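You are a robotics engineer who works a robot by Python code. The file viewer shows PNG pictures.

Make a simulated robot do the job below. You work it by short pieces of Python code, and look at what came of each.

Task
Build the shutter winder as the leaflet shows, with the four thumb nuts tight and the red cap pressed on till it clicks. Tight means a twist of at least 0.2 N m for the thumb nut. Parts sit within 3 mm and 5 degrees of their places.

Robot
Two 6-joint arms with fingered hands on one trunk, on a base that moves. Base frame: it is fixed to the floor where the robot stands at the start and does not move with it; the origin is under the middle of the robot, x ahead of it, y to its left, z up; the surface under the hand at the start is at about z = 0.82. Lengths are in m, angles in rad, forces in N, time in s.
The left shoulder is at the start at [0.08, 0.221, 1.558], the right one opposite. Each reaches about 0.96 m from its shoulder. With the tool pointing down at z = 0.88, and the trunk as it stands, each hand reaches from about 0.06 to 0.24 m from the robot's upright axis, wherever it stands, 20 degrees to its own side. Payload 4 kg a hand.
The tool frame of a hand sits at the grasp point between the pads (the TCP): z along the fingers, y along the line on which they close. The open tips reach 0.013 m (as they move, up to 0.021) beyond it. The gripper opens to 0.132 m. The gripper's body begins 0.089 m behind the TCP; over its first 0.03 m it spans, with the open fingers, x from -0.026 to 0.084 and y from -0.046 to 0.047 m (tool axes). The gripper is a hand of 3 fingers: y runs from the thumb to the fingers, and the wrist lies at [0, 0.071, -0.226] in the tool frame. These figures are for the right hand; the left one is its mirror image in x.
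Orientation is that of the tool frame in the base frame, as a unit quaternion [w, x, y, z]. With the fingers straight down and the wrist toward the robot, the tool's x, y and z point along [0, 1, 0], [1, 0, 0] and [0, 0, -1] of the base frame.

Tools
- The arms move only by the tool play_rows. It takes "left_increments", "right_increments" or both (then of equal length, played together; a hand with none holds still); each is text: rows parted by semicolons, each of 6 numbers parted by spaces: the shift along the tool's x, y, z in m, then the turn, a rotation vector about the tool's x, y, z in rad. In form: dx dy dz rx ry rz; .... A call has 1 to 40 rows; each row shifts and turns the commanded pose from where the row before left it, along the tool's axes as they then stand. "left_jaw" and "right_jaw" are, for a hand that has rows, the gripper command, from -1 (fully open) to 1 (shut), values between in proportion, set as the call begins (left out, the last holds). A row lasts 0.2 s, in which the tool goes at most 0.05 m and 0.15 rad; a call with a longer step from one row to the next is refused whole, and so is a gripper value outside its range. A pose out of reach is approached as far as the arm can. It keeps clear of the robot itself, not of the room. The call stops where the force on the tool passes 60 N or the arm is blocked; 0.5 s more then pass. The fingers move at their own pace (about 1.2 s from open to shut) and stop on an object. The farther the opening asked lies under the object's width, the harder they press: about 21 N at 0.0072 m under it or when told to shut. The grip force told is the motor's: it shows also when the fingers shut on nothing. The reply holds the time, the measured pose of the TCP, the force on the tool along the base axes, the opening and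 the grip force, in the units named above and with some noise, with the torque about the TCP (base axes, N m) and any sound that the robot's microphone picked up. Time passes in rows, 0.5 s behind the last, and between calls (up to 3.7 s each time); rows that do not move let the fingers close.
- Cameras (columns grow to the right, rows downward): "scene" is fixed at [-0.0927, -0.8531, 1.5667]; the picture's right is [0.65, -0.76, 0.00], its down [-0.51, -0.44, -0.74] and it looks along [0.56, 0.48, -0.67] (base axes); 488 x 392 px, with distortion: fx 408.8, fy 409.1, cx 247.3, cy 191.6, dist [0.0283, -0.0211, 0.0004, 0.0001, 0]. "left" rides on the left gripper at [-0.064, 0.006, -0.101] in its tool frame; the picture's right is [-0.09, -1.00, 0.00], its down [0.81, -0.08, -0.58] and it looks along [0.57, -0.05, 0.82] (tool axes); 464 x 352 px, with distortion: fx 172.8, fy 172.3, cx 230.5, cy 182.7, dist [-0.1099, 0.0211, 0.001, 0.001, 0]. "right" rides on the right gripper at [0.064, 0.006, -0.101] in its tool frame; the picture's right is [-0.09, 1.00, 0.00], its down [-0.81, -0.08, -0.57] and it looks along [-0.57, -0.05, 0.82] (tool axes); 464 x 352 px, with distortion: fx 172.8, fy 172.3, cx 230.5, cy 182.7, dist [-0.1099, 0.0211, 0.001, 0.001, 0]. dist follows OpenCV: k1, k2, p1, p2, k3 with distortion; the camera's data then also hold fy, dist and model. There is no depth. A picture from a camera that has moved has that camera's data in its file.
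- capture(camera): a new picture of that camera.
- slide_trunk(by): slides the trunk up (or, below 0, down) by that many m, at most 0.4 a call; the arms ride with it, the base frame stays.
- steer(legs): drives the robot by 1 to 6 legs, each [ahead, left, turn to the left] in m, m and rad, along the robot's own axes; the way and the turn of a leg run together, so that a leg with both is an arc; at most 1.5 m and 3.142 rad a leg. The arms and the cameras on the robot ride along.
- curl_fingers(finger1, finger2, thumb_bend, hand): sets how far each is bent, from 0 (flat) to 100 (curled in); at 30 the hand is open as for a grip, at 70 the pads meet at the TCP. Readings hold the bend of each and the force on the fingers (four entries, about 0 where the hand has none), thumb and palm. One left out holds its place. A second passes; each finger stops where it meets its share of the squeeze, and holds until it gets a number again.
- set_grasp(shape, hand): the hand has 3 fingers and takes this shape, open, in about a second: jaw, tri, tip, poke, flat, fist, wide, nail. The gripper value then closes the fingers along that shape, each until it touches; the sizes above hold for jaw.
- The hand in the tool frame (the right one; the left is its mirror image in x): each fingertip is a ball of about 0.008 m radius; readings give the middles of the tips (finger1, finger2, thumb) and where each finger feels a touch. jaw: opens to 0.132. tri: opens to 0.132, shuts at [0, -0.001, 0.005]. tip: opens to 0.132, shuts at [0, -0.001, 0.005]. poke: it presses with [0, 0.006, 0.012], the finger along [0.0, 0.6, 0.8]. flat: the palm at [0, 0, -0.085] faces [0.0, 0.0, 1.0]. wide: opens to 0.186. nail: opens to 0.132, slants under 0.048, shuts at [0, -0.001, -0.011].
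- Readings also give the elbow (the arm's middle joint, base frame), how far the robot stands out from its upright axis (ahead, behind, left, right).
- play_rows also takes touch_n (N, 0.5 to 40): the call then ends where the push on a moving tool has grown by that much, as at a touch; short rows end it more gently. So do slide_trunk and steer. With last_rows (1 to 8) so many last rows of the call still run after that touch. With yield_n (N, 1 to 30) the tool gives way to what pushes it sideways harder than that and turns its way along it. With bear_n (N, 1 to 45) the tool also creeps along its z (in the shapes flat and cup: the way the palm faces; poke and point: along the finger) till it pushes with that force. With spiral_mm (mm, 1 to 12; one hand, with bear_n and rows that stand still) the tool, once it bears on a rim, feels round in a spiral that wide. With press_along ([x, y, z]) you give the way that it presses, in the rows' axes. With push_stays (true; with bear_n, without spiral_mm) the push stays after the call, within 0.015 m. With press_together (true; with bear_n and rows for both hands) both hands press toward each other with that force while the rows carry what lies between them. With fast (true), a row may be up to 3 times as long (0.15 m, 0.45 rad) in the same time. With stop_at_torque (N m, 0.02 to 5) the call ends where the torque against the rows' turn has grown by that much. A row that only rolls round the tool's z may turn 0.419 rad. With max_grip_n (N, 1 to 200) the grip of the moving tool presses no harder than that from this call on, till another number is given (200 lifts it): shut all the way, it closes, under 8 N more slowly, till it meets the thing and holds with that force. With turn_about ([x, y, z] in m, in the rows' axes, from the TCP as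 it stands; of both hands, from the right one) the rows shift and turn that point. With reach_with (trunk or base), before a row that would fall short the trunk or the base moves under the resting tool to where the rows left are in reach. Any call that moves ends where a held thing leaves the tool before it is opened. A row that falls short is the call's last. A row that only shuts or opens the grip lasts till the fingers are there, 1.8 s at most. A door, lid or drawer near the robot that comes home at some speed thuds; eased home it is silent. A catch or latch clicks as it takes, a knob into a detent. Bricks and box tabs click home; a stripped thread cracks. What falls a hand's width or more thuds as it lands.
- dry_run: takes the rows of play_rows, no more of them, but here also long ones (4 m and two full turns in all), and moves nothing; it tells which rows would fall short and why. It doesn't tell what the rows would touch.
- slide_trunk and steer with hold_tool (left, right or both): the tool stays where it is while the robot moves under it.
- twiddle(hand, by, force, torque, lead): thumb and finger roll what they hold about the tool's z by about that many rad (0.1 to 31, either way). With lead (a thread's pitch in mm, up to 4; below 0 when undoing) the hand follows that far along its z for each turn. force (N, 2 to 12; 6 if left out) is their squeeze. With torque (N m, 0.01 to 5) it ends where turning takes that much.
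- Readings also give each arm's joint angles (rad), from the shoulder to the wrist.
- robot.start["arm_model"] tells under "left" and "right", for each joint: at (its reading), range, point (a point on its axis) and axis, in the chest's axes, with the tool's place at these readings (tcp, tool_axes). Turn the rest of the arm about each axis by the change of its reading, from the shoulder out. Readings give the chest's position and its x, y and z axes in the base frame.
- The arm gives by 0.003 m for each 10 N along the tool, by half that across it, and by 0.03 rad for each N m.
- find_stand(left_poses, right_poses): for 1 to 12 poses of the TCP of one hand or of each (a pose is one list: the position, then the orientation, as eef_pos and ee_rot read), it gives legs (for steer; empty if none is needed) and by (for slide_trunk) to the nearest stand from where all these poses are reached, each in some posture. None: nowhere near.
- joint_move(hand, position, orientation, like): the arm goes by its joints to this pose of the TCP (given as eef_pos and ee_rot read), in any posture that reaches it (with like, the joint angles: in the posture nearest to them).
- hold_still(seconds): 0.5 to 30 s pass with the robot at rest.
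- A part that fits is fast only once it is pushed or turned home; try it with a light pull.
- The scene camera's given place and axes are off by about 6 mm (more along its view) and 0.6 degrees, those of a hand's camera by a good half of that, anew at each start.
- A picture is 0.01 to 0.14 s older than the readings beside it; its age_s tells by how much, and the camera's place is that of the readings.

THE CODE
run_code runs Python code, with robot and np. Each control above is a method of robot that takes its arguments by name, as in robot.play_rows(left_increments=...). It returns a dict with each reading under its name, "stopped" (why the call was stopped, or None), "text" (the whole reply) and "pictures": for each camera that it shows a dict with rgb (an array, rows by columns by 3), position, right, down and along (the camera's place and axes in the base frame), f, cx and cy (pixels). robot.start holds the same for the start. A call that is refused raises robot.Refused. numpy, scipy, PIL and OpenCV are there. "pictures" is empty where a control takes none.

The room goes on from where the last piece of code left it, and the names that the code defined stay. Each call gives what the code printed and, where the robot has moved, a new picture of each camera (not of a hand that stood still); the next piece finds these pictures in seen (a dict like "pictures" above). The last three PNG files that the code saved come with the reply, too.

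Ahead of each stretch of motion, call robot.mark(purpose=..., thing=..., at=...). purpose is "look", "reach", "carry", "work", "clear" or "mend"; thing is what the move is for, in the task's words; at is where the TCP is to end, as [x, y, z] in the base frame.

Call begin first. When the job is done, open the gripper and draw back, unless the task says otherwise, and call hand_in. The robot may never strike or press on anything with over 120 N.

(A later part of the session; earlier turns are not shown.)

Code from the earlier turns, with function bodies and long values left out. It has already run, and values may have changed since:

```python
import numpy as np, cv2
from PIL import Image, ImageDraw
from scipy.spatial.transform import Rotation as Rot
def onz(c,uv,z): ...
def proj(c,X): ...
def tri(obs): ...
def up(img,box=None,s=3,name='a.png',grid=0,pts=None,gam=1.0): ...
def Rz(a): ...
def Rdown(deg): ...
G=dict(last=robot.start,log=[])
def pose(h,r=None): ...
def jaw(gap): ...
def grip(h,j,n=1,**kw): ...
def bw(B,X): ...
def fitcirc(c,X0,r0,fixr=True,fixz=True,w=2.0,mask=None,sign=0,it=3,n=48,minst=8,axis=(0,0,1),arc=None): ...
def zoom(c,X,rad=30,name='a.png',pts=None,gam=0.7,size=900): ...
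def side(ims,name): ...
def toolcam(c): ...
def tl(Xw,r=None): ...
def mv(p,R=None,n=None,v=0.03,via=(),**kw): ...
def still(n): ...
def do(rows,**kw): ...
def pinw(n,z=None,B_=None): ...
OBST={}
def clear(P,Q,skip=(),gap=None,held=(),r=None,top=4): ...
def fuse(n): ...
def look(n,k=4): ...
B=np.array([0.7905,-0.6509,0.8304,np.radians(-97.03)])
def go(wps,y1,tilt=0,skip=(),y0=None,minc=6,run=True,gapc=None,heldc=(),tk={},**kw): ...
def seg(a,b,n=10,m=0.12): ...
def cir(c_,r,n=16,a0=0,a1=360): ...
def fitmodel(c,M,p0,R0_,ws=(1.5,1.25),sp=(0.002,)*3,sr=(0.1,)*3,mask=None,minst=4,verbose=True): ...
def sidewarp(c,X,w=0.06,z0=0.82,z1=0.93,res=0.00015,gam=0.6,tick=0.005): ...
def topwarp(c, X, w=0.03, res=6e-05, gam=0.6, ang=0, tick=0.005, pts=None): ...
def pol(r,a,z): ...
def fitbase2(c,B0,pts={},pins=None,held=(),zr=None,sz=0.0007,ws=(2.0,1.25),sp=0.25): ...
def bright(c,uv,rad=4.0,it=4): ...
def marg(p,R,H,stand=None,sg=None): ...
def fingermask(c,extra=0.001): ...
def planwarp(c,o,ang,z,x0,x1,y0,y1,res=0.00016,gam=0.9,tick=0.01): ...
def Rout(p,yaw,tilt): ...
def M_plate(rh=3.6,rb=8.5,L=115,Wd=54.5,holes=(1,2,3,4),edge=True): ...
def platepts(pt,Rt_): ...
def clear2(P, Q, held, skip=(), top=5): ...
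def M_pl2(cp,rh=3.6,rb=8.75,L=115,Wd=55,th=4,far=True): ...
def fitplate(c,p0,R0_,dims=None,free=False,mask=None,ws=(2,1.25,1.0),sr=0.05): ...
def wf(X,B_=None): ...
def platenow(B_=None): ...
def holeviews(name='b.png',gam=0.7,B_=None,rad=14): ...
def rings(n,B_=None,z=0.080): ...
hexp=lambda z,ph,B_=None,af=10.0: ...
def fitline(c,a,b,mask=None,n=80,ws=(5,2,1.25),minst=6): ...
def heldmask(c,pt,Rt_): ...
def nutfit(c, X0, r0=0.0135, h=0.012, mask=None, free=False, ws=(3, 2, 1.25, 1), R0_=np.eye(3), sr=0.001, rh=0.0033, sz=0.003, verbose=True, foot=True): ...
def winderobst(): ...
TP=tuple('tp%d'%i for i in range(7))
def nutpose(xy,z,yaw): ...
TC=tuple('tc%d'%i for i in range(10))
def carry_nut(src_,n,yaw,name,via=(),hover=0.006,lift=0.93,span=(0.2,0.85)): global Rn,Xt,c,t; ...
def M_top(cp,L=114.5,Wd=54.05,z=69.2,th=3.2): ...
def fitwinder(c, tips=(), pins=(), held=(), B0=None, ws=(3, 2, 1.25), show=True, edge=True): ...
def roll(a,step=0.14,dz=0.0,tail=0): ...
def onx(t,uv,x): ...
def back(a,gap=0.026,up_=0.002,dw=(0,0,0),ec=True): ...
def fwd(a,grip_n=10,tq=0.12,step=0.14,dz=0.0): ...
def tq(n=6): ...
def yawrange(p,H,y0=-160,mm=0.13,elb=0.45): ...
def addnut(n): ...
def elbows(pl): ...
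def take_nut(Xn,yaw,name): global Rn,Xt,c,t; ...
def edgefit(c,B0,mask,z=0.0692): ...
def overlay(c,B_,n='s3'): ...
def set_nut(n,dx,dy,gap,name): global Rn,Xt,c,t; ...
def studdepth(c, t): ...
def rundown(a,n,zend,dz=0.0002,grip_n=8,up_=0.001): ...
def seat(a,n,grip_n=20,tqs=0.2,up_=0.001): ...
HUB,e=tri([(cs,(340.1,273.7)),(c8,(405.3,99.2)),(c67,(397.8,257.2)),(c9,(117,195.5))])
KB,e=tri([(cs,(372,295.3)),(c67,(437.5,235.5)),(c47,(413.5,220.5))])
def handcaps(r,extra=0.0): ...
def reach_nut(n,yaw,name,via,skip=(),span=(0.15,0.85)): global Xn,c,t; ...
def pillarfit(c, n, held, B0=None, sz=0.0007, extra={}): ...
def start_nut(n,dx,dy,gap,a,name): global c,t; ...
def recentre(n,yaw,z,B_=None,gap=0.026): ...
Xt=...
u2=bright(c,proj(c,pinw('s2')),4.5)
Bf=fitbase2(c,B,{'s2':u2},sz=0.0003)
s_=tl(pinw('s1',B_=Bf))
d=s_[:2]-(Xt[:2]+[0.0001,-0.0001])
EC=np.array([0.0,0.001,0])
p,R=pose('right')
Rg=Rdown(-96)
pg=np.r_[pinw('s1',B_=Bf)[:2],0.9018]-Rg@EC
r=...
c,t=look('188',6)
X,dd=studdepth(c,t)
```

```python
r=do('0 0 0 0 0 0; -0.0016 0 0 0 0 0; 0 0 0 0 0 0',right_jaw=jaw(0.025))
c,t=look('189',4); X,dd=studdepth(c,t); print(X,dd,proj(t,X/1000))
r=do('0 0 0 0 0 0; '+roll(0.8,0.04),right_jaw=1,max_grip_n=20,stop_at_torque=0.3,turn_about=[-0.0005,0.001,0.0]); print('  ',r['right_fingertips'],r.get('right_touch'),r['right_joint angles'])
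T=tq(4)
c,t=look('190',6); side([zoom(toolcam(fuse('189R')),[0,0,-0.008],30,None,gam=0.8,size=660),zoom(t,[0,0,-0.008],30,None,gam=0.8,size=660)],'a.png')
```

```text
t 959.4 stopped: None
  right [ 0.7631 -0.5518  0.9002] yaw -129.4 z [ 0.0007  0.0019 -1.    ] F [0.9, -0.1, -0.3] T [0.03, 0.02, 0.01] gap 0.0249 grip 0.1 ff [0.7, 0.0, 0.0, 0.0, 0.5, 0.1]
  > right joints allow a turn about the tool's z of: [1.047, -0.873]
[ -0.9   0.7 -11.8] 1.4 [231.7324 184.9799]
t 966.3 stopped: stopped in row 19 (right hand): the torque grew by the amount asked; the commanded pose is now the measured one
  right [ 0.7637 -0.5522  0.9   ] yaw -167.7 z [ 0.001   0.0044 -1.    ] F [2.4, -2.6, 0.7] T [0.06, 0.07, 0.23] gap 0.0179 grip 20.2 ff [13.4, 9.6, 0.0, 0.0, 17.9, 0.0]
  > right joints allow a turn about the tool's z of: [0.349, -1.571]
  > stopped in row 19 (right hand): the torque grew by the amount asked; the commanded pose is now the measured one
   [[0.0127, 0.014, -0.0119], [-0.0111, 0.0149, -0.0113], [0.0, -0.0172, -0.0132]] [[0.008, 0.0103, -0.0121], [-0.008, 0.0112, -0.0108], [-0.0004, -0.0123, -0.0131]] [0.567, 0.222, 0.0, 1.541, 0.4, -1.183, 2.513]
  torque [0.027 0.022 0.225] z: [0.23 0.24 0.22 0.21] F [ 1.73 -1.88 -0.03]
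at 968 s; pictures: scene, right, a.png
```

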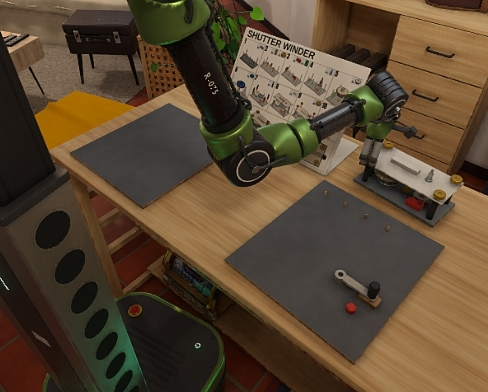

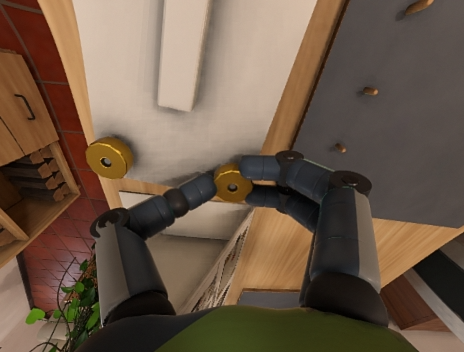

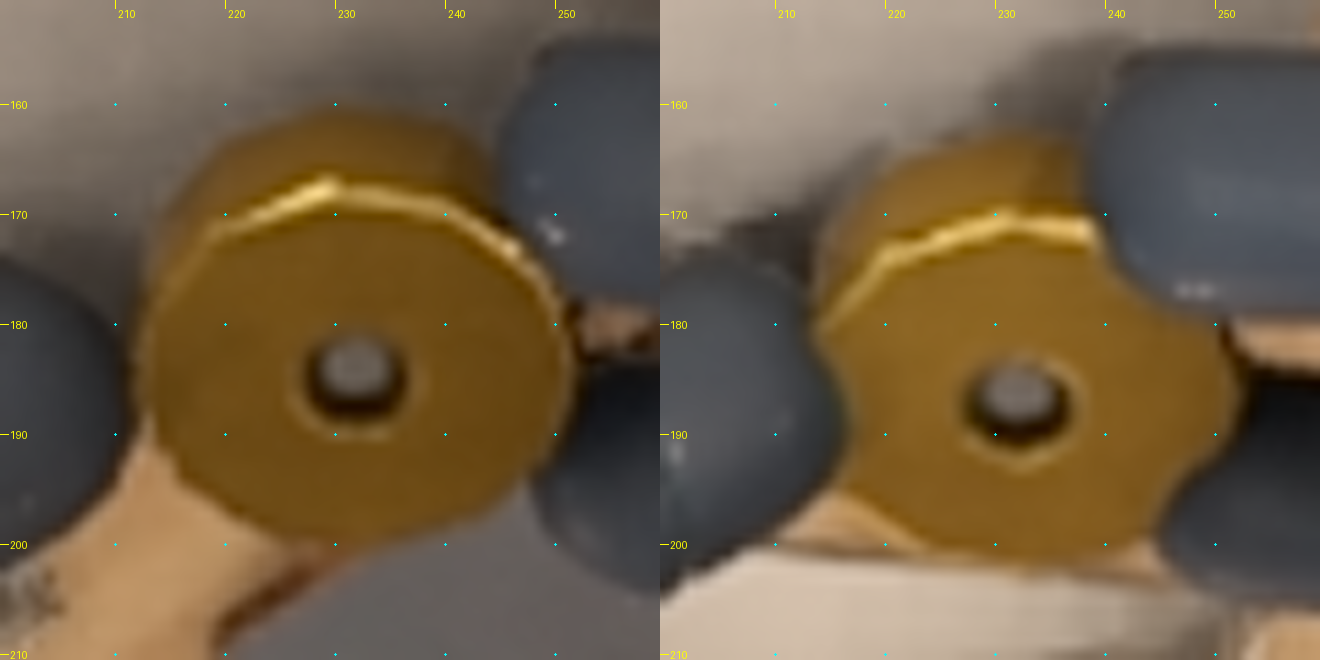

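```python
r=do(roll(0.2,0.029),stop_at_torque=0.15,turn_about=[-0.001,0.001,0.0]); print('  ',r['right_fingertips'],r.get('right_touch'),r['right_joint angles'])
T=tq(4)
c,t=look('191',6); side([zoom(toolcam(fuse('190R')),[0,0,-0.008],30,None,gam=0.8,size=660),zoom(t,[0,0,-0.008],30,None,gam=0.8,size=660)],'a.png')
```

```text
t 971.7 stopped: stopped in row 7 (right hand): the torque grew by the amount asked; the commanded pose is now the measured one
  right [ 0.7629 -0.5547  0.8995] yaw -178.1 z [ 0.0013  0.0043 -1.    ] F [1.3, -1.8, 0.7] T [0.02, 0.0, 0.31] gap 0.0179 grip 19.8 ff [15.1, 10.4, 0.0, 0.1, 18.1, 0.0]
  > right joints allow a turn about the tool's z of: [0.175, -1.745]
  > stopped in row 7 (right hand): the torque grew by the amount asked; the commanded pose is now the measured one
   [[0.0115, 0.0132, -0.0121], [-0.0113, 0.0163, -0.0103], [-0.0005, -0.0173, -0.0139]] [[0.0074, 0.0101, -0.0115], [-0.0078, 0.0123, -0.0109], [0.0015, -0.0123, -0.0126]] [0.545, 0.208, 0.0, 1.562, 0.272, -1.119, 2.726]
  torque [ 0.017 -0.015  0.302] z: [0.33 0.3  0.28 0.3 ] F [ 0.12 -0.52 -0.01]
at 974 s; pictures: scene, right, a.png
```

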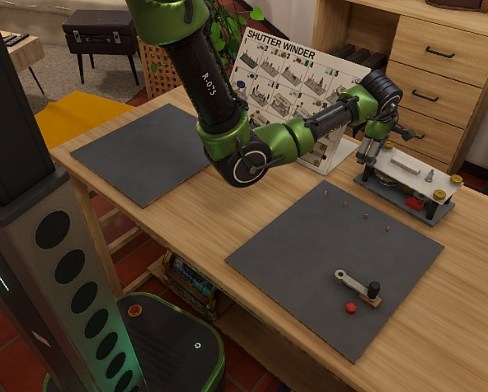

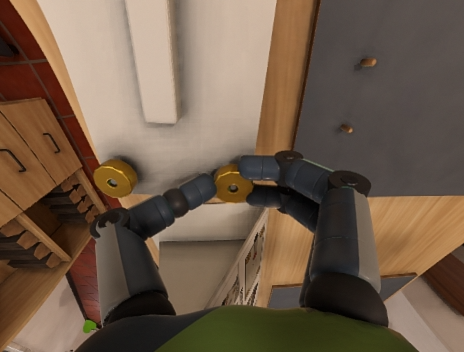

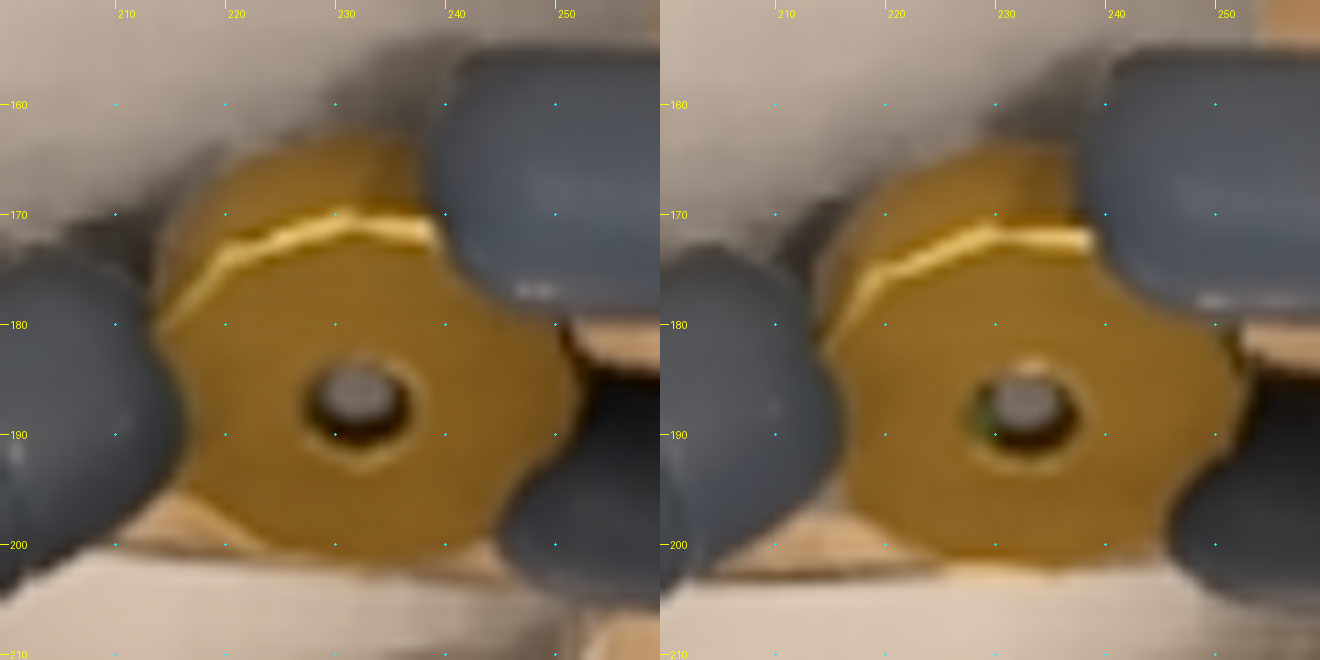

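```python
addnut('s1')
c69,c70,c81,c82=fuse('169R'),fuse('170R'),fuse('181R'),fuse('182R')
ka=np.arctan2(KB[1]-HUB[1],KB[0]-HUB[0]); print(np.degrees(ka))
ims=[planwarp(c_,HUB,ka,0.8464,-0.02,0.10,-0.03,0.03,res=0.0001,gam=0.7) for c_ in (c69,c70)]
Image.fromarray(np.vstack([np.array(i) for i in ims])).save('a.png')
side([zoom(c81,[0.437,-0.69,0.845],45,None,size=720),zoom(c82,[0.437,-0.69,0.845],45,None,size=720)],'b.png')
up(c70,(0,0,230,230),4,'c.png',grid=10,gam=0.7)
```

```text
-93.51051707955024
at 974 s; pictures: a.png, b.png, c.png
```

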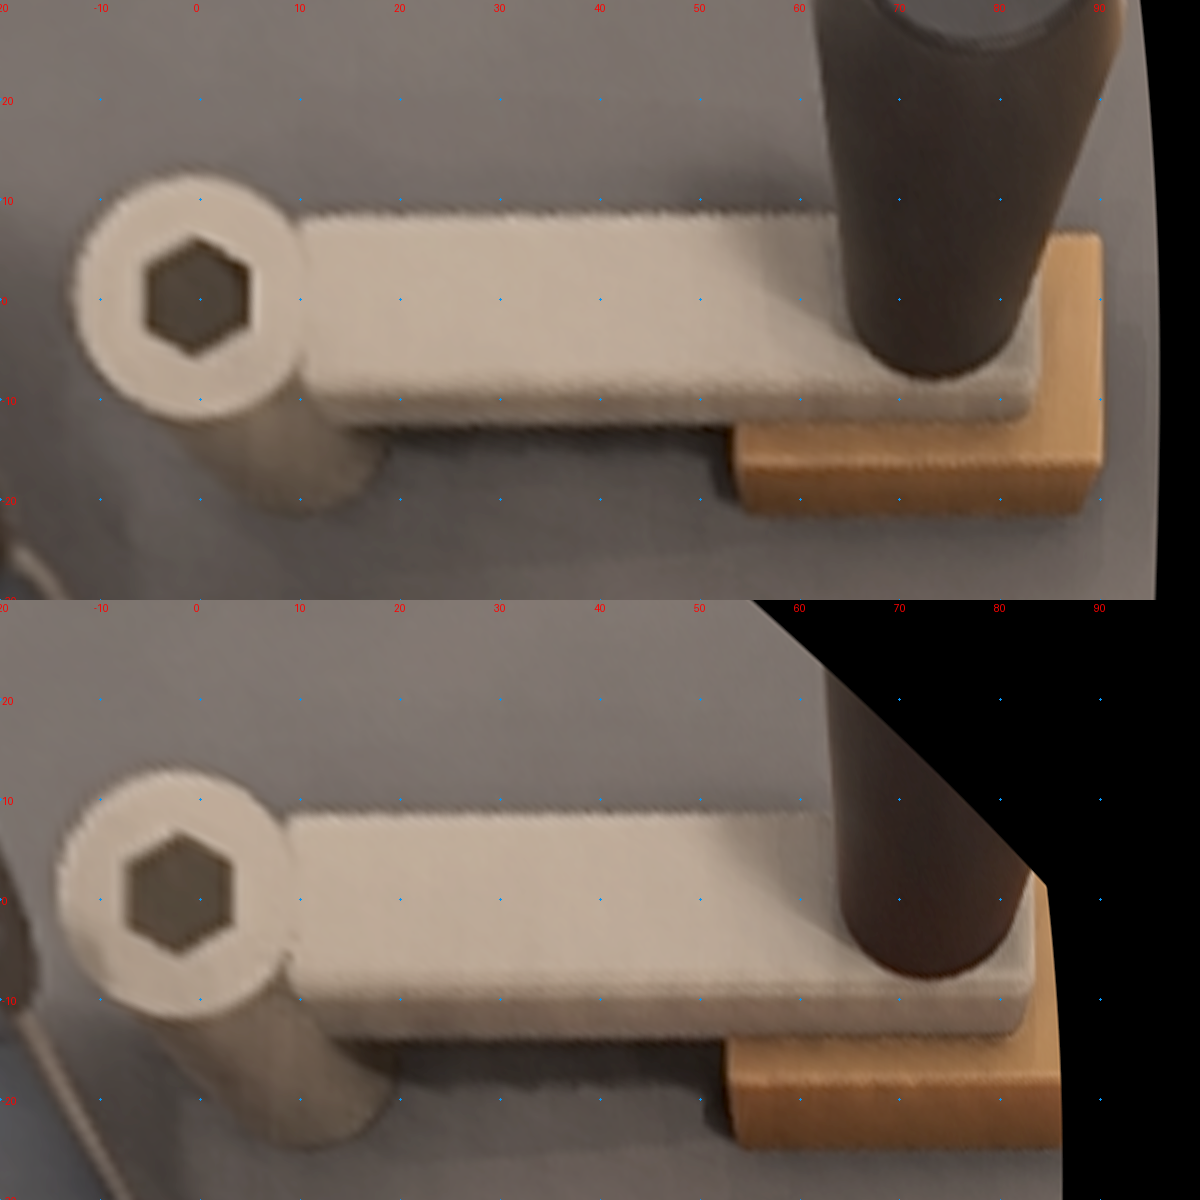

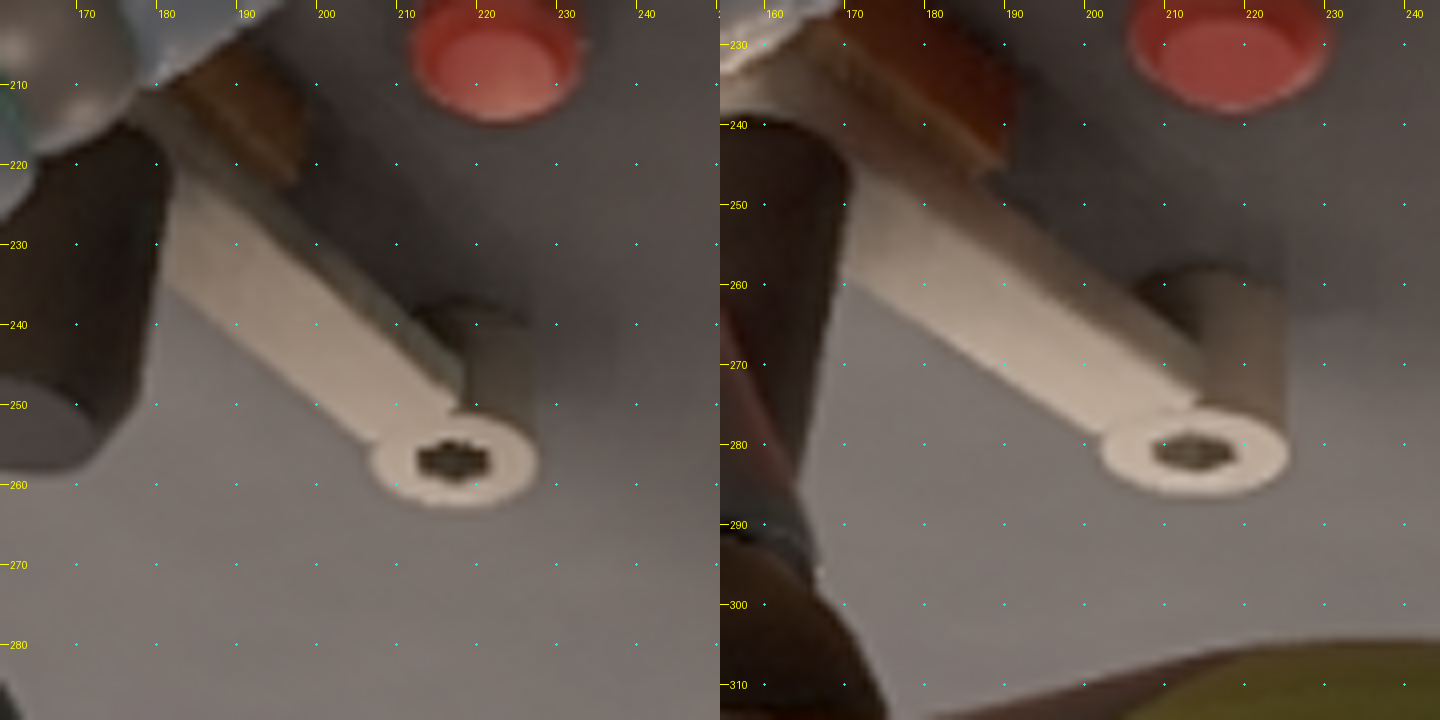

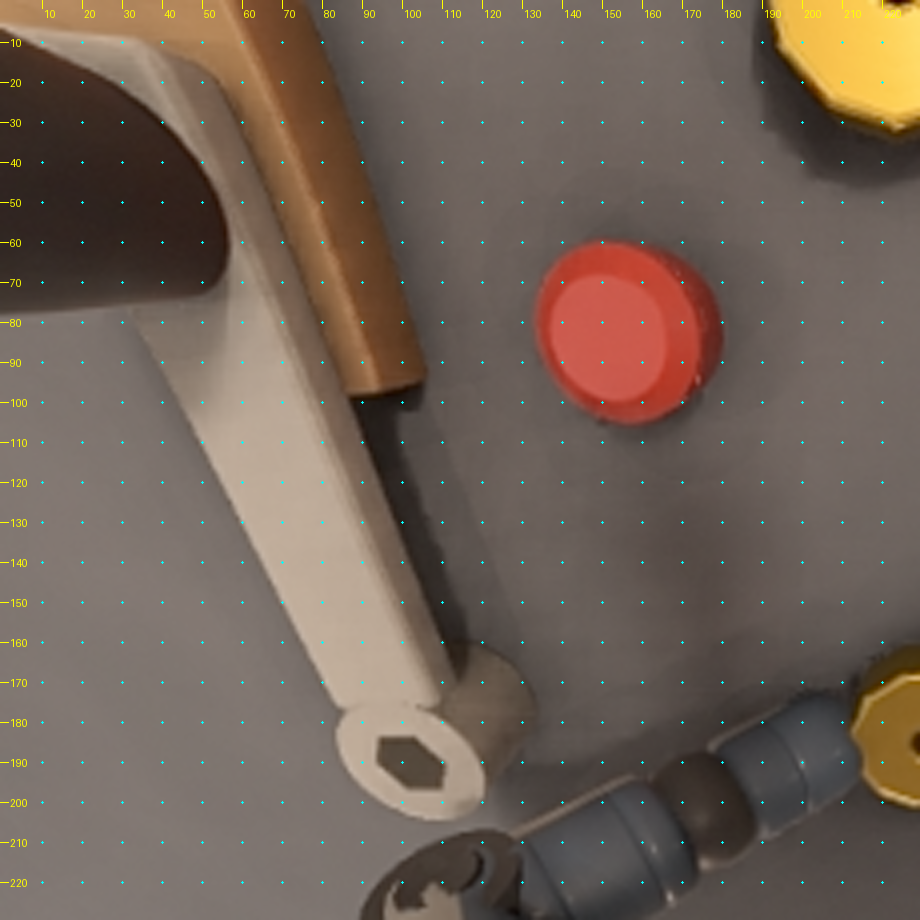

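```python
obs=[]
for c_,uv,w in [(c69,(175.5,81.5),3),(c70,(151.3,83.7),3),(c81,(222.3,209.3),2),(c82,(218,232.8),2)]:
    X,rr,inf=fitcirc(c_,onz(c_,uv,0.840),0.0075,fixr=False,w=w,minst=3); obs.append((c_,proj(c_,X))); print(X,round(rr*1000,2),inf['n'],inf['rms'])
CAP,e=tri(obs); print('cap top',CAP,e)
obs=[]
for c_,uv in [(c69,(127.5,169.8)),(c70,(102,190)),(c81,(217,257)),(c82,(213.7,281))]:
    X,rr,inf=fitcirc(c_,onz(c_,uv,0.847),0.012,fixr=False,w=2,minst=6); obs.append((c_,proj(c_,X))); print(X,round(rr*1000,2),inf['n'],inf['rms'])
HUB,e=tri(obs); print('hub top',HUB,e)
side([sidewarp(c82,CAP,w=0.04,z0=0.82,z1=0.855,res=0.00008),sidewarp(c81,CAP,w=0.04,z0=0.82,z1=0.855,res=0.00008)],'a.png')
side([sidewarp(fuse(k),pinw('a3'),w=0.03,z0=0.895,z1=0.945,res=0.00007) for k in ['153R','163R','172R','183R']],'b.png')
side([topwarp(fuse(k),pinw('a3',0.074),w=0.03,res=0.00007,ang=B[3],gam=0.8) for k in ['146R','168R','183R']],'c.png')
```

```text
[ 0.3914 -0.7215  0.84  ] 6.88 48 0.11
[ 0.3913 -0.7205  0.84  ] 6.96 47 0.06
[ 0.3927 -0.7194  0.84  ] 7.16 44 0.09
[ 0.3921 -0.7197  0.84  ] 7.19 45 0.14
cap top [ 0.391  -0.7211  0.8418] [array([0.12, 0.87]), array([-1.14, -1.05]), array([ 0.39, -0.56]), array([-0.05,  0.35])]
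[ 0.439 -0.667  0.847] 11.96 42 0.09
[ 0.4392 -0.6656  0.847 ] 12.14 44 0.13
[ 0.4399 -0.6664  0.847 ] 12.11 42 0.09
[ 0.4389 -0.6669  0.847 ] 12.04 46 0.1
hub top [ 0.4396 -0.6662  0.8467] [array([-0.07,  0.76]), array([-0.6 , -0.94]), array([ 0.33, -0.23]), array([-0.03,  0.12])]
at 974 s; pictures: a.png, b.png, c.png
```

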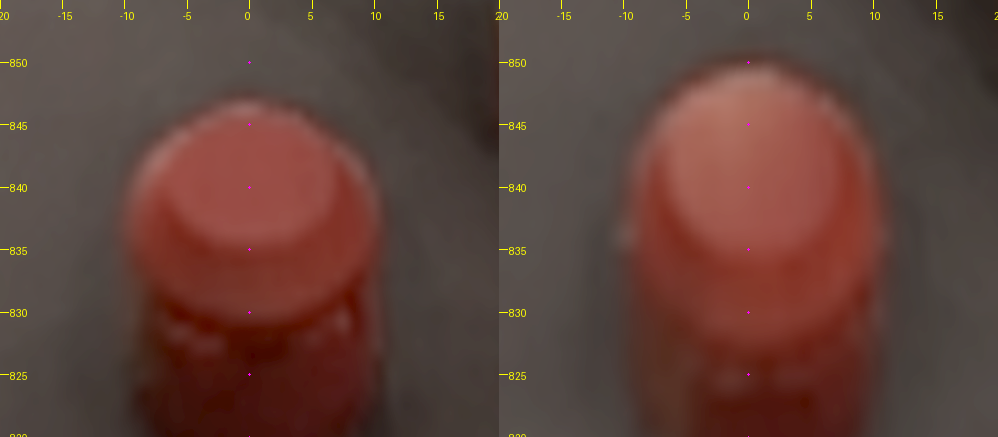

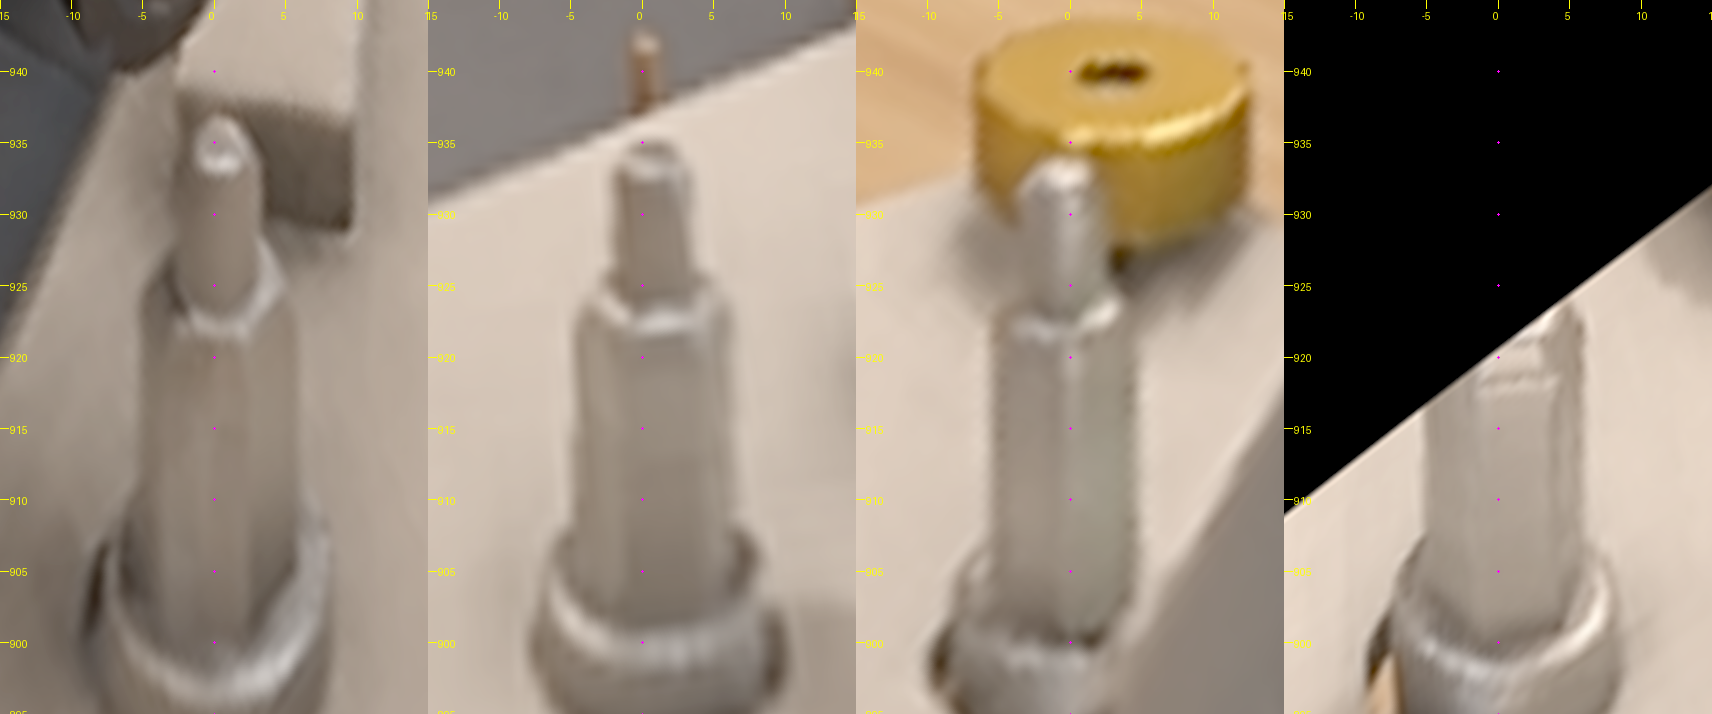

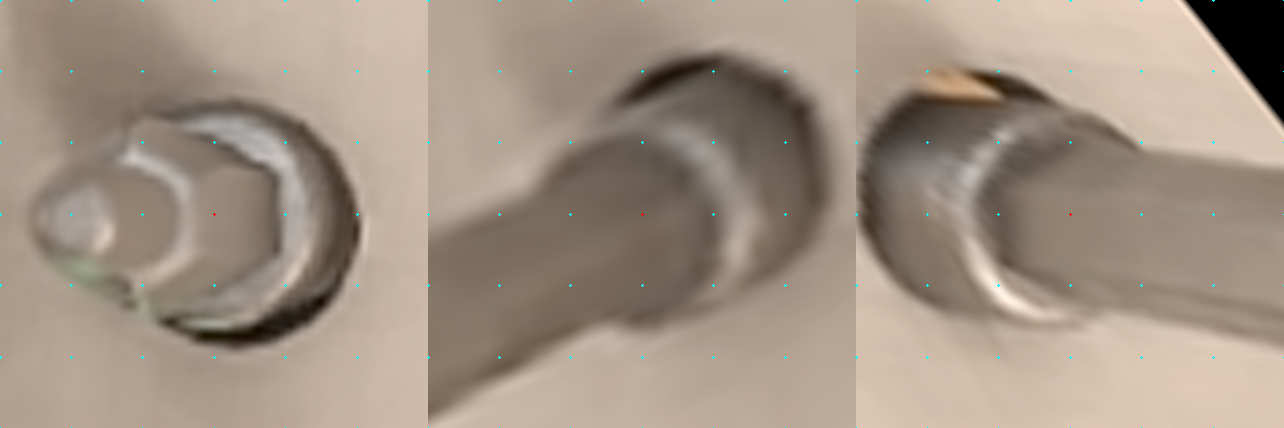

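```python
def handcaps(r,extra=0.0):
    T=np.array(r['right_fingertips']); nail=r['right_shape']=='nail'; out=[]
    for i,t in enumerate(T):
        sg=1 if i<2 else -1; x=[0.012,-0.012,0][i]; y=abs(t[1]) if t[1]*sg>0 else 0
        if nail and y<0.04:
            dip,pip=((y+0.020,-0.020),(0.045+0.45*y,-0.050)) if i<2 else ((y+0.016,-0.026),(0.050+0.5*y,-0.049))
            out.append((np.array([x,sg*y,-0.0035]),np.array([x,sg*(y+0.008),-0.008]),0.004+extra))
        else:
            dip=(np.interp(y,[.006,.022,.074],[.023,.037,.068]),np.interp(y,[.006,.022,.074],[-.008,-.013,-.019])); pip=(np.interp(y,[.006,.022,.074],[.038,.047,.057]),np.interp(y,[.006,.022,.074],[-.038,-.044,-.050]))
            if i==2: pip=(pip[0]+0.003,pip[1]+0.002)
        a=np.array([x,sg*y,t[2]]); b=np.array([x,sg*dip[0],dip[1]]); cc=np.array([x,sg*pip[0],pip[1]]); d=np.array([x,sg*0.028,-0.095])
        out+=[(a,b,0.0085+extra),(b,cc,(0.009 if nail else 0.0105)+extra),(cc,d,0.0125+extra)]
    return out
ka=np.radians(-93.4); kx=Rz(ka)@[1,0,0]; ky=Rz(ka)@[0,1,0]
OBST['cap']=(CAP[0],CAP[1],0.0102,0.826,0.838); OBST['cap2']=(CAP[0],CAP[1],0.0072,0.826,0.842)
OBST['crankhub']=(HUB[0],HUB[1],0.012,0.826,0.847); q=HUB+0.0735*kx; OBST['crankknob']=(q[0],q[1],0.0115,0.846,0.883)
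for i,yy in enumerate((-0.009,0,0.009)): q=HUB+0.056*kx+yy*ky; OBST['blk%d'%i]=(q[0],q[1],0.0045,0.826,0.839)
ARM=('arm0','arm1','arm2')
for s in (0.026,0.028,0.030,0.032):
    p_=np.r_[(HUB+s*kx)[:2],0.8315]; print(s,clear([p_],[Rdown(-183.4)],skip=ARM,gap=0.026,top=6), marg(p_,Rdown(-183.4),1.454))
p_=bw(B,[0.078,0,0.0745+0.005]); print(clear([p_],[Rdown(-187)],skip=TP+TC,gap=0.024,top=6), marg(p_,Rdown(-187),1.454), marg(p_+[0,0,0.04],Rdown(-187),1.454))
```

```text
0.026 [('table', 4.0), ('crankhub', 4.7), ('cap2', 7.1), ('cap', 7.8), ('blk0', 9.2), ('blk1', 15.1)] 0.45
0.028 [('table', 4.0), ('cap2', 5.5), ('crankhub', 5.9), ('cap', 6.7), ('blk0', 7.7), ('blk1', 13.9)] 0.45
0.03 [('table', 4.0), ('cap2', 4.1), ('cap', 5.6), ('blk0', 6.2), ('crankhub', 7.2), ('blk1', 12.7)] 0.44
0.032 [('cap2', 2.9), ('table', 4.0), ('cap', 4.6), ('blk0', 4.8), ('crankhub', 8.5), ('blk1', 11.7)] 0.44
[('nuts4', -0.1), ('nuts3', 4.8), ('s4', 8.5), ('sh2', 12.6), ('s3', 15.3), ('sh3', 15.4)] 0.43 0.39
at 974 s; pictures: none, as the robot has not moved
```

```python
p0=pose('right')[0]
robot.mark(purpose='clear',thing='thumb nut',at=[float(x) for x in p0+[0,0,0.04]])
r=grip('right',jaw(0.028),1); print(r['right_fingertips'],r.get('right_touch'))
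G['yaw']=-178; p0=pose('right')[0]
pg=np.r_[(HUB+0.027*kx)[:2],0.858]
robot.mark(purpose='reach',thing='crank',at=[float(x) for x in np.r_[pg[:2],0.832]])
r=go([(p0+[-0.002,0,0.036],0.02),(np.array([0.68,-0.585,0.938]),0.04),(np.r_[pg[:2]+[0.006,0.002],0.905],0.025),pg],-183.4,skip=TP+TC+ARM+('s1','pls1','nuts1'),tk=dict(span=(0.2,0.8)),minc=7)
c,t=look('192',6)
def M_crank(hexa=True):
    M=cir((0,0,0),12,30,55,305)+seg((12,8.7,-0.3),(60,8.7,-0.3),24,0.02)+seg((12,-8.7,-0.3),(60,-8.7,-0.3),24,0.02)
    if hexa:
        for k in range(6): M+=seg(pol(6.2,30+60*k,0),pol(6.2,90+60*k,0),4,0.25)
    return M
pk,Rk,pts=fitmodel(c,M_crank(),HUB,Rz(ka),ws=(4,2,1.25,1),sp=(0.003,0.003,0.0005),sr=(0.003,0.003,0.03),mask=fingermask(c))
print(np.degrees(Rot.from_matrix(Rk).as_rotvec()),tl(pk)*1000,tl(pk+Rk@[0.027,0,0])*1000)
up(c,(150,40,320,250),4,'a.png',pts=pts,gam=0.8)
```

```text
t 975.3 stopped: None
  right [ 0.7625 -0.5543  0.8996] yaw -178.7 z [ 0.0014  0.0043 -1.    ] F [0.2, 0.5, 0.1] T [-0.03, -0.02, -0.01] gap 0.0267 grip 0.0 ff [0.1, 0.0, 0.0, 0.0, 0.0, 0.0]
  > right joints allow a turn about the tool's z of: [0.175, -1.745]
[[0.0122, 0.0206, -0.0107], [-0.0121, 0.022, -0.0106], [-0.0003, -0.0222, -0.012]] None
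  clear [('crankhub', 16.6), ('crankknob', 20.0), ('nuts2', 20.2), ('blk0', 23.7), ('cap2', 25.9)]
  check right rows 17 minmargin 0.24 endmargin 0.46 maxerr 0.0000 maxdq 0.11 q [ 1.4  -0.2   0.    1.89  0.63 -1.4   1.98]
t 979.2 stopped: None
  right [ 0.4379 -0.6928  0.8579] yaw 176.8 z [ 0.0014 -0.0015 -1.    ] F [0.2, -0.2, -0.6] T [0.0, -0.03, 0.03] gap 0.028 grip 0.0 ff [0.0, 0.1, 0.0, 0.1, 0.1, 0.1]
  > right joints allow a turn about the tool's z of: [0.873, -0.873]
  err right [-0.083   0.3161 -0.1   ] mm [-0.0834 -0.0786  0.238 ] deg
  fit p [ 439.4 -666.8  846.9] sd [0.06 0.28 0.31] [0.17 0.17 0.1 ] n 98 med 0.5
[ -0.0991  -0.1267 -93.432 ] [-25.6747   1.02    10.6652] [ 1.3252  1.1166 10.6622]
at 979 s; pictures: scene, right, a.png
```

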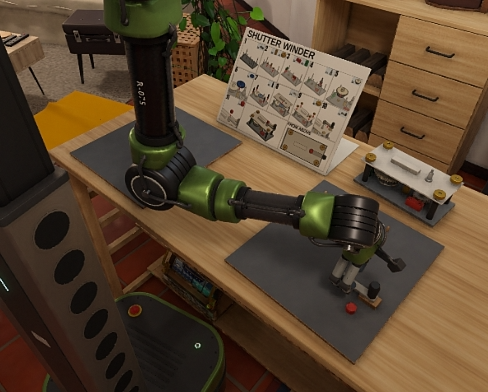

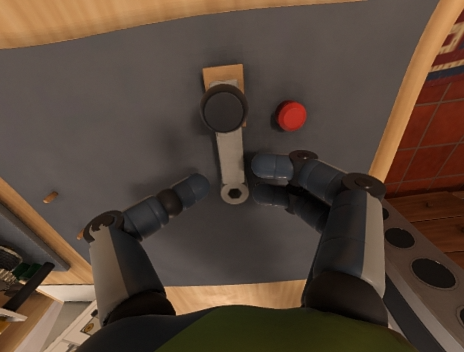

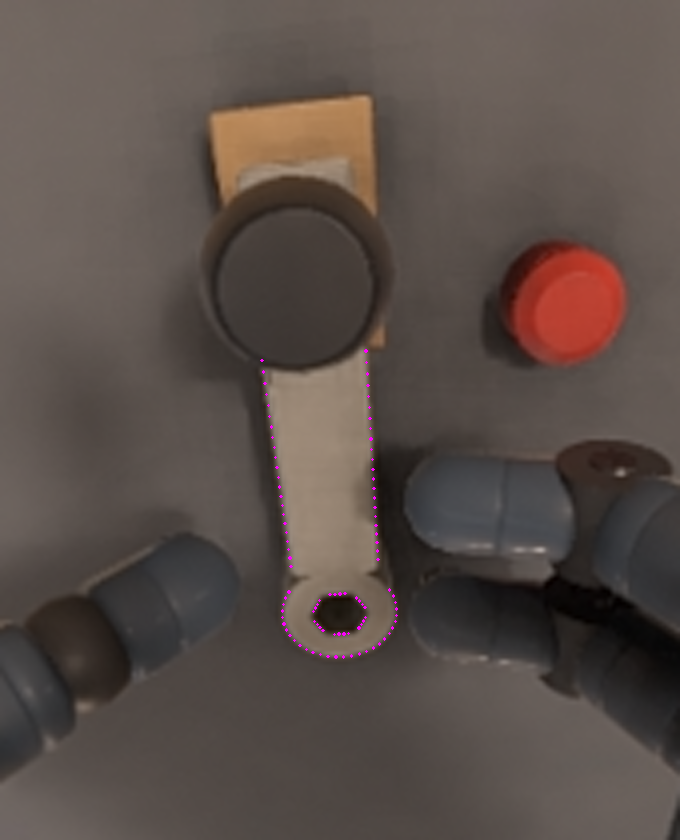

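```python
Rg=Rdown(-183.43); pg=np.r_[(pk+Rk@[0.0275,0,0])[:2],0.8318]-Rg@[0,-0.0002,0]
r=mv(pg,Rg,n=5,via=[(np.r_[pg[:2],0.85],Rg,0.005)],touch_n=3); print(r['right_fingertips'],r.get('right_touch'))
c,t=look('193',4)
pk,Rk,pts=fitmodel(c,M_crank(),pk,Rk,ws=(4,2,1.25,1),sp=(0.003,0.003,0.0005),sr=(0.003,0.003,0.03),mask=fingermask(c)); h_=tl(pk); print(h_*1000)
if not r['stopped'] and abs(h_[1])<0.002 and -0.0175<h_[2]<-0.013:
    r=do(still(2),right_jaw=1,max_grip_n=11); print(r['right_fingertips'],r.get('right_touch'),r['right_bend'])
    c,t=look('194',6)
    kt,Rkt,pts=fitmodel(t,M_crank(),tl(pk),pose('right')[1].T@Rk,ws=(4,2,1.25,1),sp=(0.002,0.002,0.0007),sr=(0.02,0.02,0.03),mask=fingermask(c,-0.001)); print(np.degrees(Rot.from_matrix(Rkt@np.diag([1,-1,-1])).as_rotvec()))
up(c,(150,40,320,250),4,'a.png',pts=pts,gam=0.8)
```

```text
check right rows 5 minmargin 0.46 endmargin 0.46 maxerr 0.0000 maxdq 0.03 q [ 1.4  -0.19  0.    1.81  0.64 -1.34  1.93]
t 981.2 stopped: None
  right [ 0.4377 -0.6948  0.8313] yaw 176.8 z [ 0.0014 -0.0015 -1.    ] F [0.5, 0.3, 0.4] T [0.05, 0.02, 0.05] gap 0.028 grip 0.1 ff [0.0, 0.0, 0.0, 0.1, 0.1, 0.0]
  > right joints allow a turn about the tool's z of: [0.873, -1.047]
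  err right [ 0.1888 -0.5802 -0.5   ] mm [-0.0835 -0.0786  0.268 ] deg
[[0.0124, 0.0217, -0.0112], [-0.0121, 0.022, -0.0106], [0.0, -0.0232, -0.0122]] None
  fit p [ 438.9 -666.8  847.3] sd [0.06 0.28 0.24] [0.16 0.17 0.1 ] n 92 med 0.42
[-27.9039   0.2542 -15.2705]
t 982.5 stopped: None
  right [ 0.4375 -0.6945  0.8313] yaw 176.8 z [ 0.0014 -0.0015 -1.    ] F [0.1, 0.7, -0.5] T [-0.04, 0.0, -0.02] gap 0.0148 grip 11.0 ff [4.5, 4.4, 0.1, 0.0, 9.0, 0.0]
  > right joints allow a turn about the tool's z of: [0.873, -1.047]
[[0.0115, 0.0149, -0.011], [-0.0123, 0.0152, -0.0109], [-0.0007, -0.0169, -0.0126]] [[0.012, 0.0081, -0.0105], [-0.012, 0.0089, -0.0107], [0.0002, -0.0089, -0.0132]] [72.0, 72.0, 51.0]
  fit p [-27.9  -0.1 -15.7] sd [0.34 0.05 0.3 ] [0.59 0.46 0.12] n 74 med 0.4
[ 2.1567 -0.1351  0.3426]
at 983 s; pictures: scene, right, a.png
```

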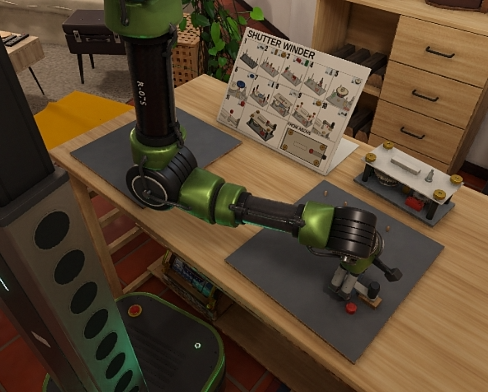

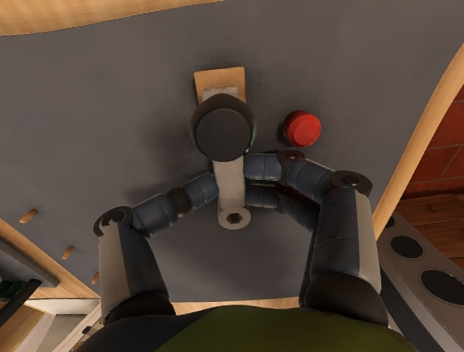

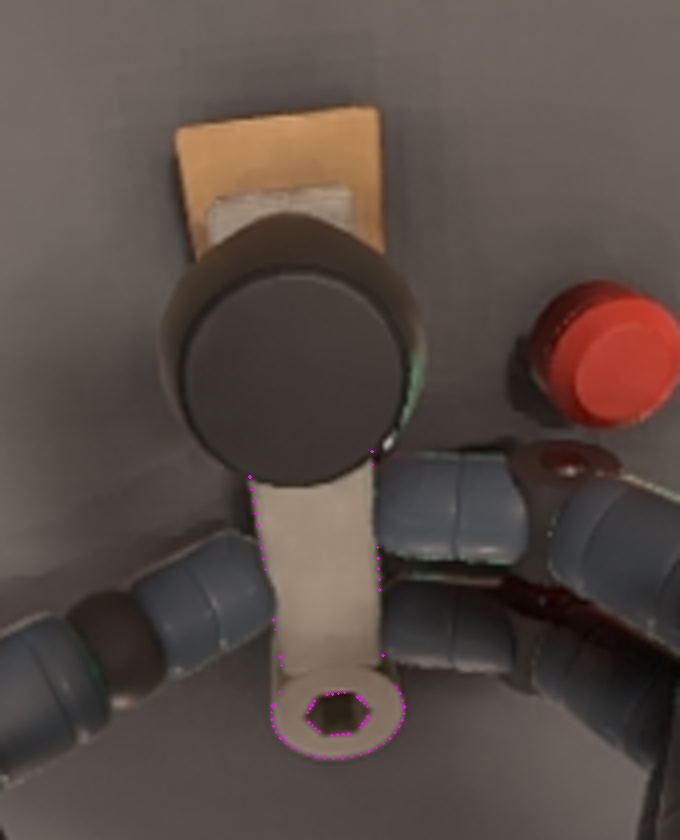

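```python
obs=[]
for k in ['192R','193R']:
    c_=fuse(k); q=pk+Rk@[0.0735,0,0.034]; X,rr,inf=fitcirc(c_,q,0.0088,fixr=False,w=3,minst=4); obs.append((c_,proj(c_,X))); print(Rk.T@(X-pk)*1000,rr,inf['n'],inf['rms'])
c_=fuse('169R'); X,rr,inf=fitcirc(c_,pk+Rk@[0.0735,0,0.034],0.0088,fixr=False,w=3,minst=4,mask=lambda uv:uv[:,0]>3); print(Rk.T@(X-pk)*1000,rr,inf['n'],inf['rms'])
c_=fuse('193R'); X,rr,inf=fitcirc(c_,pk+Rk@[0.0735,0,0.034],0.0088,fixr=False,w=3,minst=4); KN=(Rk.T@(X-pk)*1000,rr*1000)
def M_crank2(): return M_crank()+cir(KN[0],KN[1],40)
kt,Rkt,pts=fitmodel(t,M_crank2(),kt,Rkt,ws=(3,2,1.25,1),sp=(0.002,0.002,0.0007),sr=(0.05,0.05,0.03),mask=fingermask(c,-0.001)); print(np.degrees(Rot.from_matrix(Rkt@np.diag([1,-1,-1])).as_rotvec()))
def crankpts():
    P=[((0,0,-z),0.012) for z in (0.008,)]+[((x,0,-0.004),0.0095) for x in np.linspace(0.015,0.075,7)]+[((0.0735,0,z),0.0115) for z in (0.01,0.024)]
    return [(kt+Rkt@np.array(a),r_) for a,r_ in P]
for k in ['crankknob','crankhub','arm0','arm1','arm2']: OBST.pop(k,None)
Rg=Rz(B[3]+np.radians(1.0))@Rkt.T; hb=kt+Rkt@[0,0,-0.0205]
pg=pinw('a3',0.103+0.007)-Rg@hb; p0=pose('right')[0]
robot.mark(purpose='carry',thing='crank',at=[float(x) for x in pg-[0,0,0.036]])
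E=Rdown(-186).T@Rg; print(np.degrees(Rot.from_matrix(E).as_rotvec()),pg)
r=go([(p0+[0.001,0,0.05],0.03),(np.array([0.62,-0.712,0.955]),0.07),(pg+[-0.006,0,0.014],0.012),pg],-186,skip=('a3','sh1','sh2','sh3','blk0','blk1','blk2'),heldc=crankpts(),tk=dict(span=(0.2,0.8),E=E,v=0.033,v0=0.005),minc=3)
print(r['right_fingertips'],r.get('right_touch'))
c,t=look('195',6)
kt,Rkt,pts=fitmodel(t,M_crank2(),kt,Rkt,ws=(6,4,2,1.25,1),sp=(0.002,0.002,0.0007),sr=(0.05,0.05,0.03),mask=fingermask(c,-0.001)); print(np.degrees(Rot.from_matrix(Rkt@np.diag([1,-1,-1])).as_rotvec()))
up(c,(120,40,350,280),4,'a.png',pts=pts,gam=0.8)
```

```text
[72.8182  0.6258 34.0025] 0.008927838102785532 41 0.22
[72.9317  0.3979 34.0021] 0.008899886962415521 44 0.27
[73.3539  1.6567 33.9994] 0.008776494007320258 25 0.25
  fit p [-27.5  -0.1 -16. ] sd [0.09 0.05 0.08] [0.21 0.07 0.12] n 109 med 0.4
[ 3.0486 -0.2016  0.303 ]
[-3.0486  0.2008 -0.273 ] [ 0.7809 -0.7259  0.9451]
  clear [('table', 0.9), ('cap2', 7.2), ('cap', 8.1), ('nuts4', 34.5), ('nuts3', 34.6)]
  check right rows 20 minmargin 0.39 endmargin 0.39 maxerr 0.0000 maxdq 0.09 q [ 0.8   0.53  0.    1.22  0.31 -1.18  2.61]
t 986.9 stopped: None
  right [ 0.7809 -0.7293  0.9448] yaw 174.2 z [-0.055   0.0042 -0.9985] F [0.4, -0.8, -0.3] T [0.0, 0.01, 0.0] gap 0.0141 grip 11.1 ff [4.4, 4.5, 0.0, 0.1, 8.8, 0.0]
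  > right joints allow a turn about the tool's z of: [0.349, -1.571]
  err right [-0.0332 -3.3962 -0.2546] mm [ 0.1241  0.0991 -0.1144] deg
[[0.0115, 0.0149, -0.011], [-0.0116, 0.0134, -0.0112], [0.0, -0.0164, -0.0115]] [[0.012, 0.0098, -0.0107], [-0.011, 0.0086, -0.0109], [0.0002, -0.0091, -0.0116]]
  fit p [-27.4  -0.4 -15.5] sd [0.09 0.06 0.09] [0.17 0.08 0.1 ] n 111 med 0.55
[ 1.6207 -0.8067  0.1486]
at 987 s; pictures: scene, right, a.png
```

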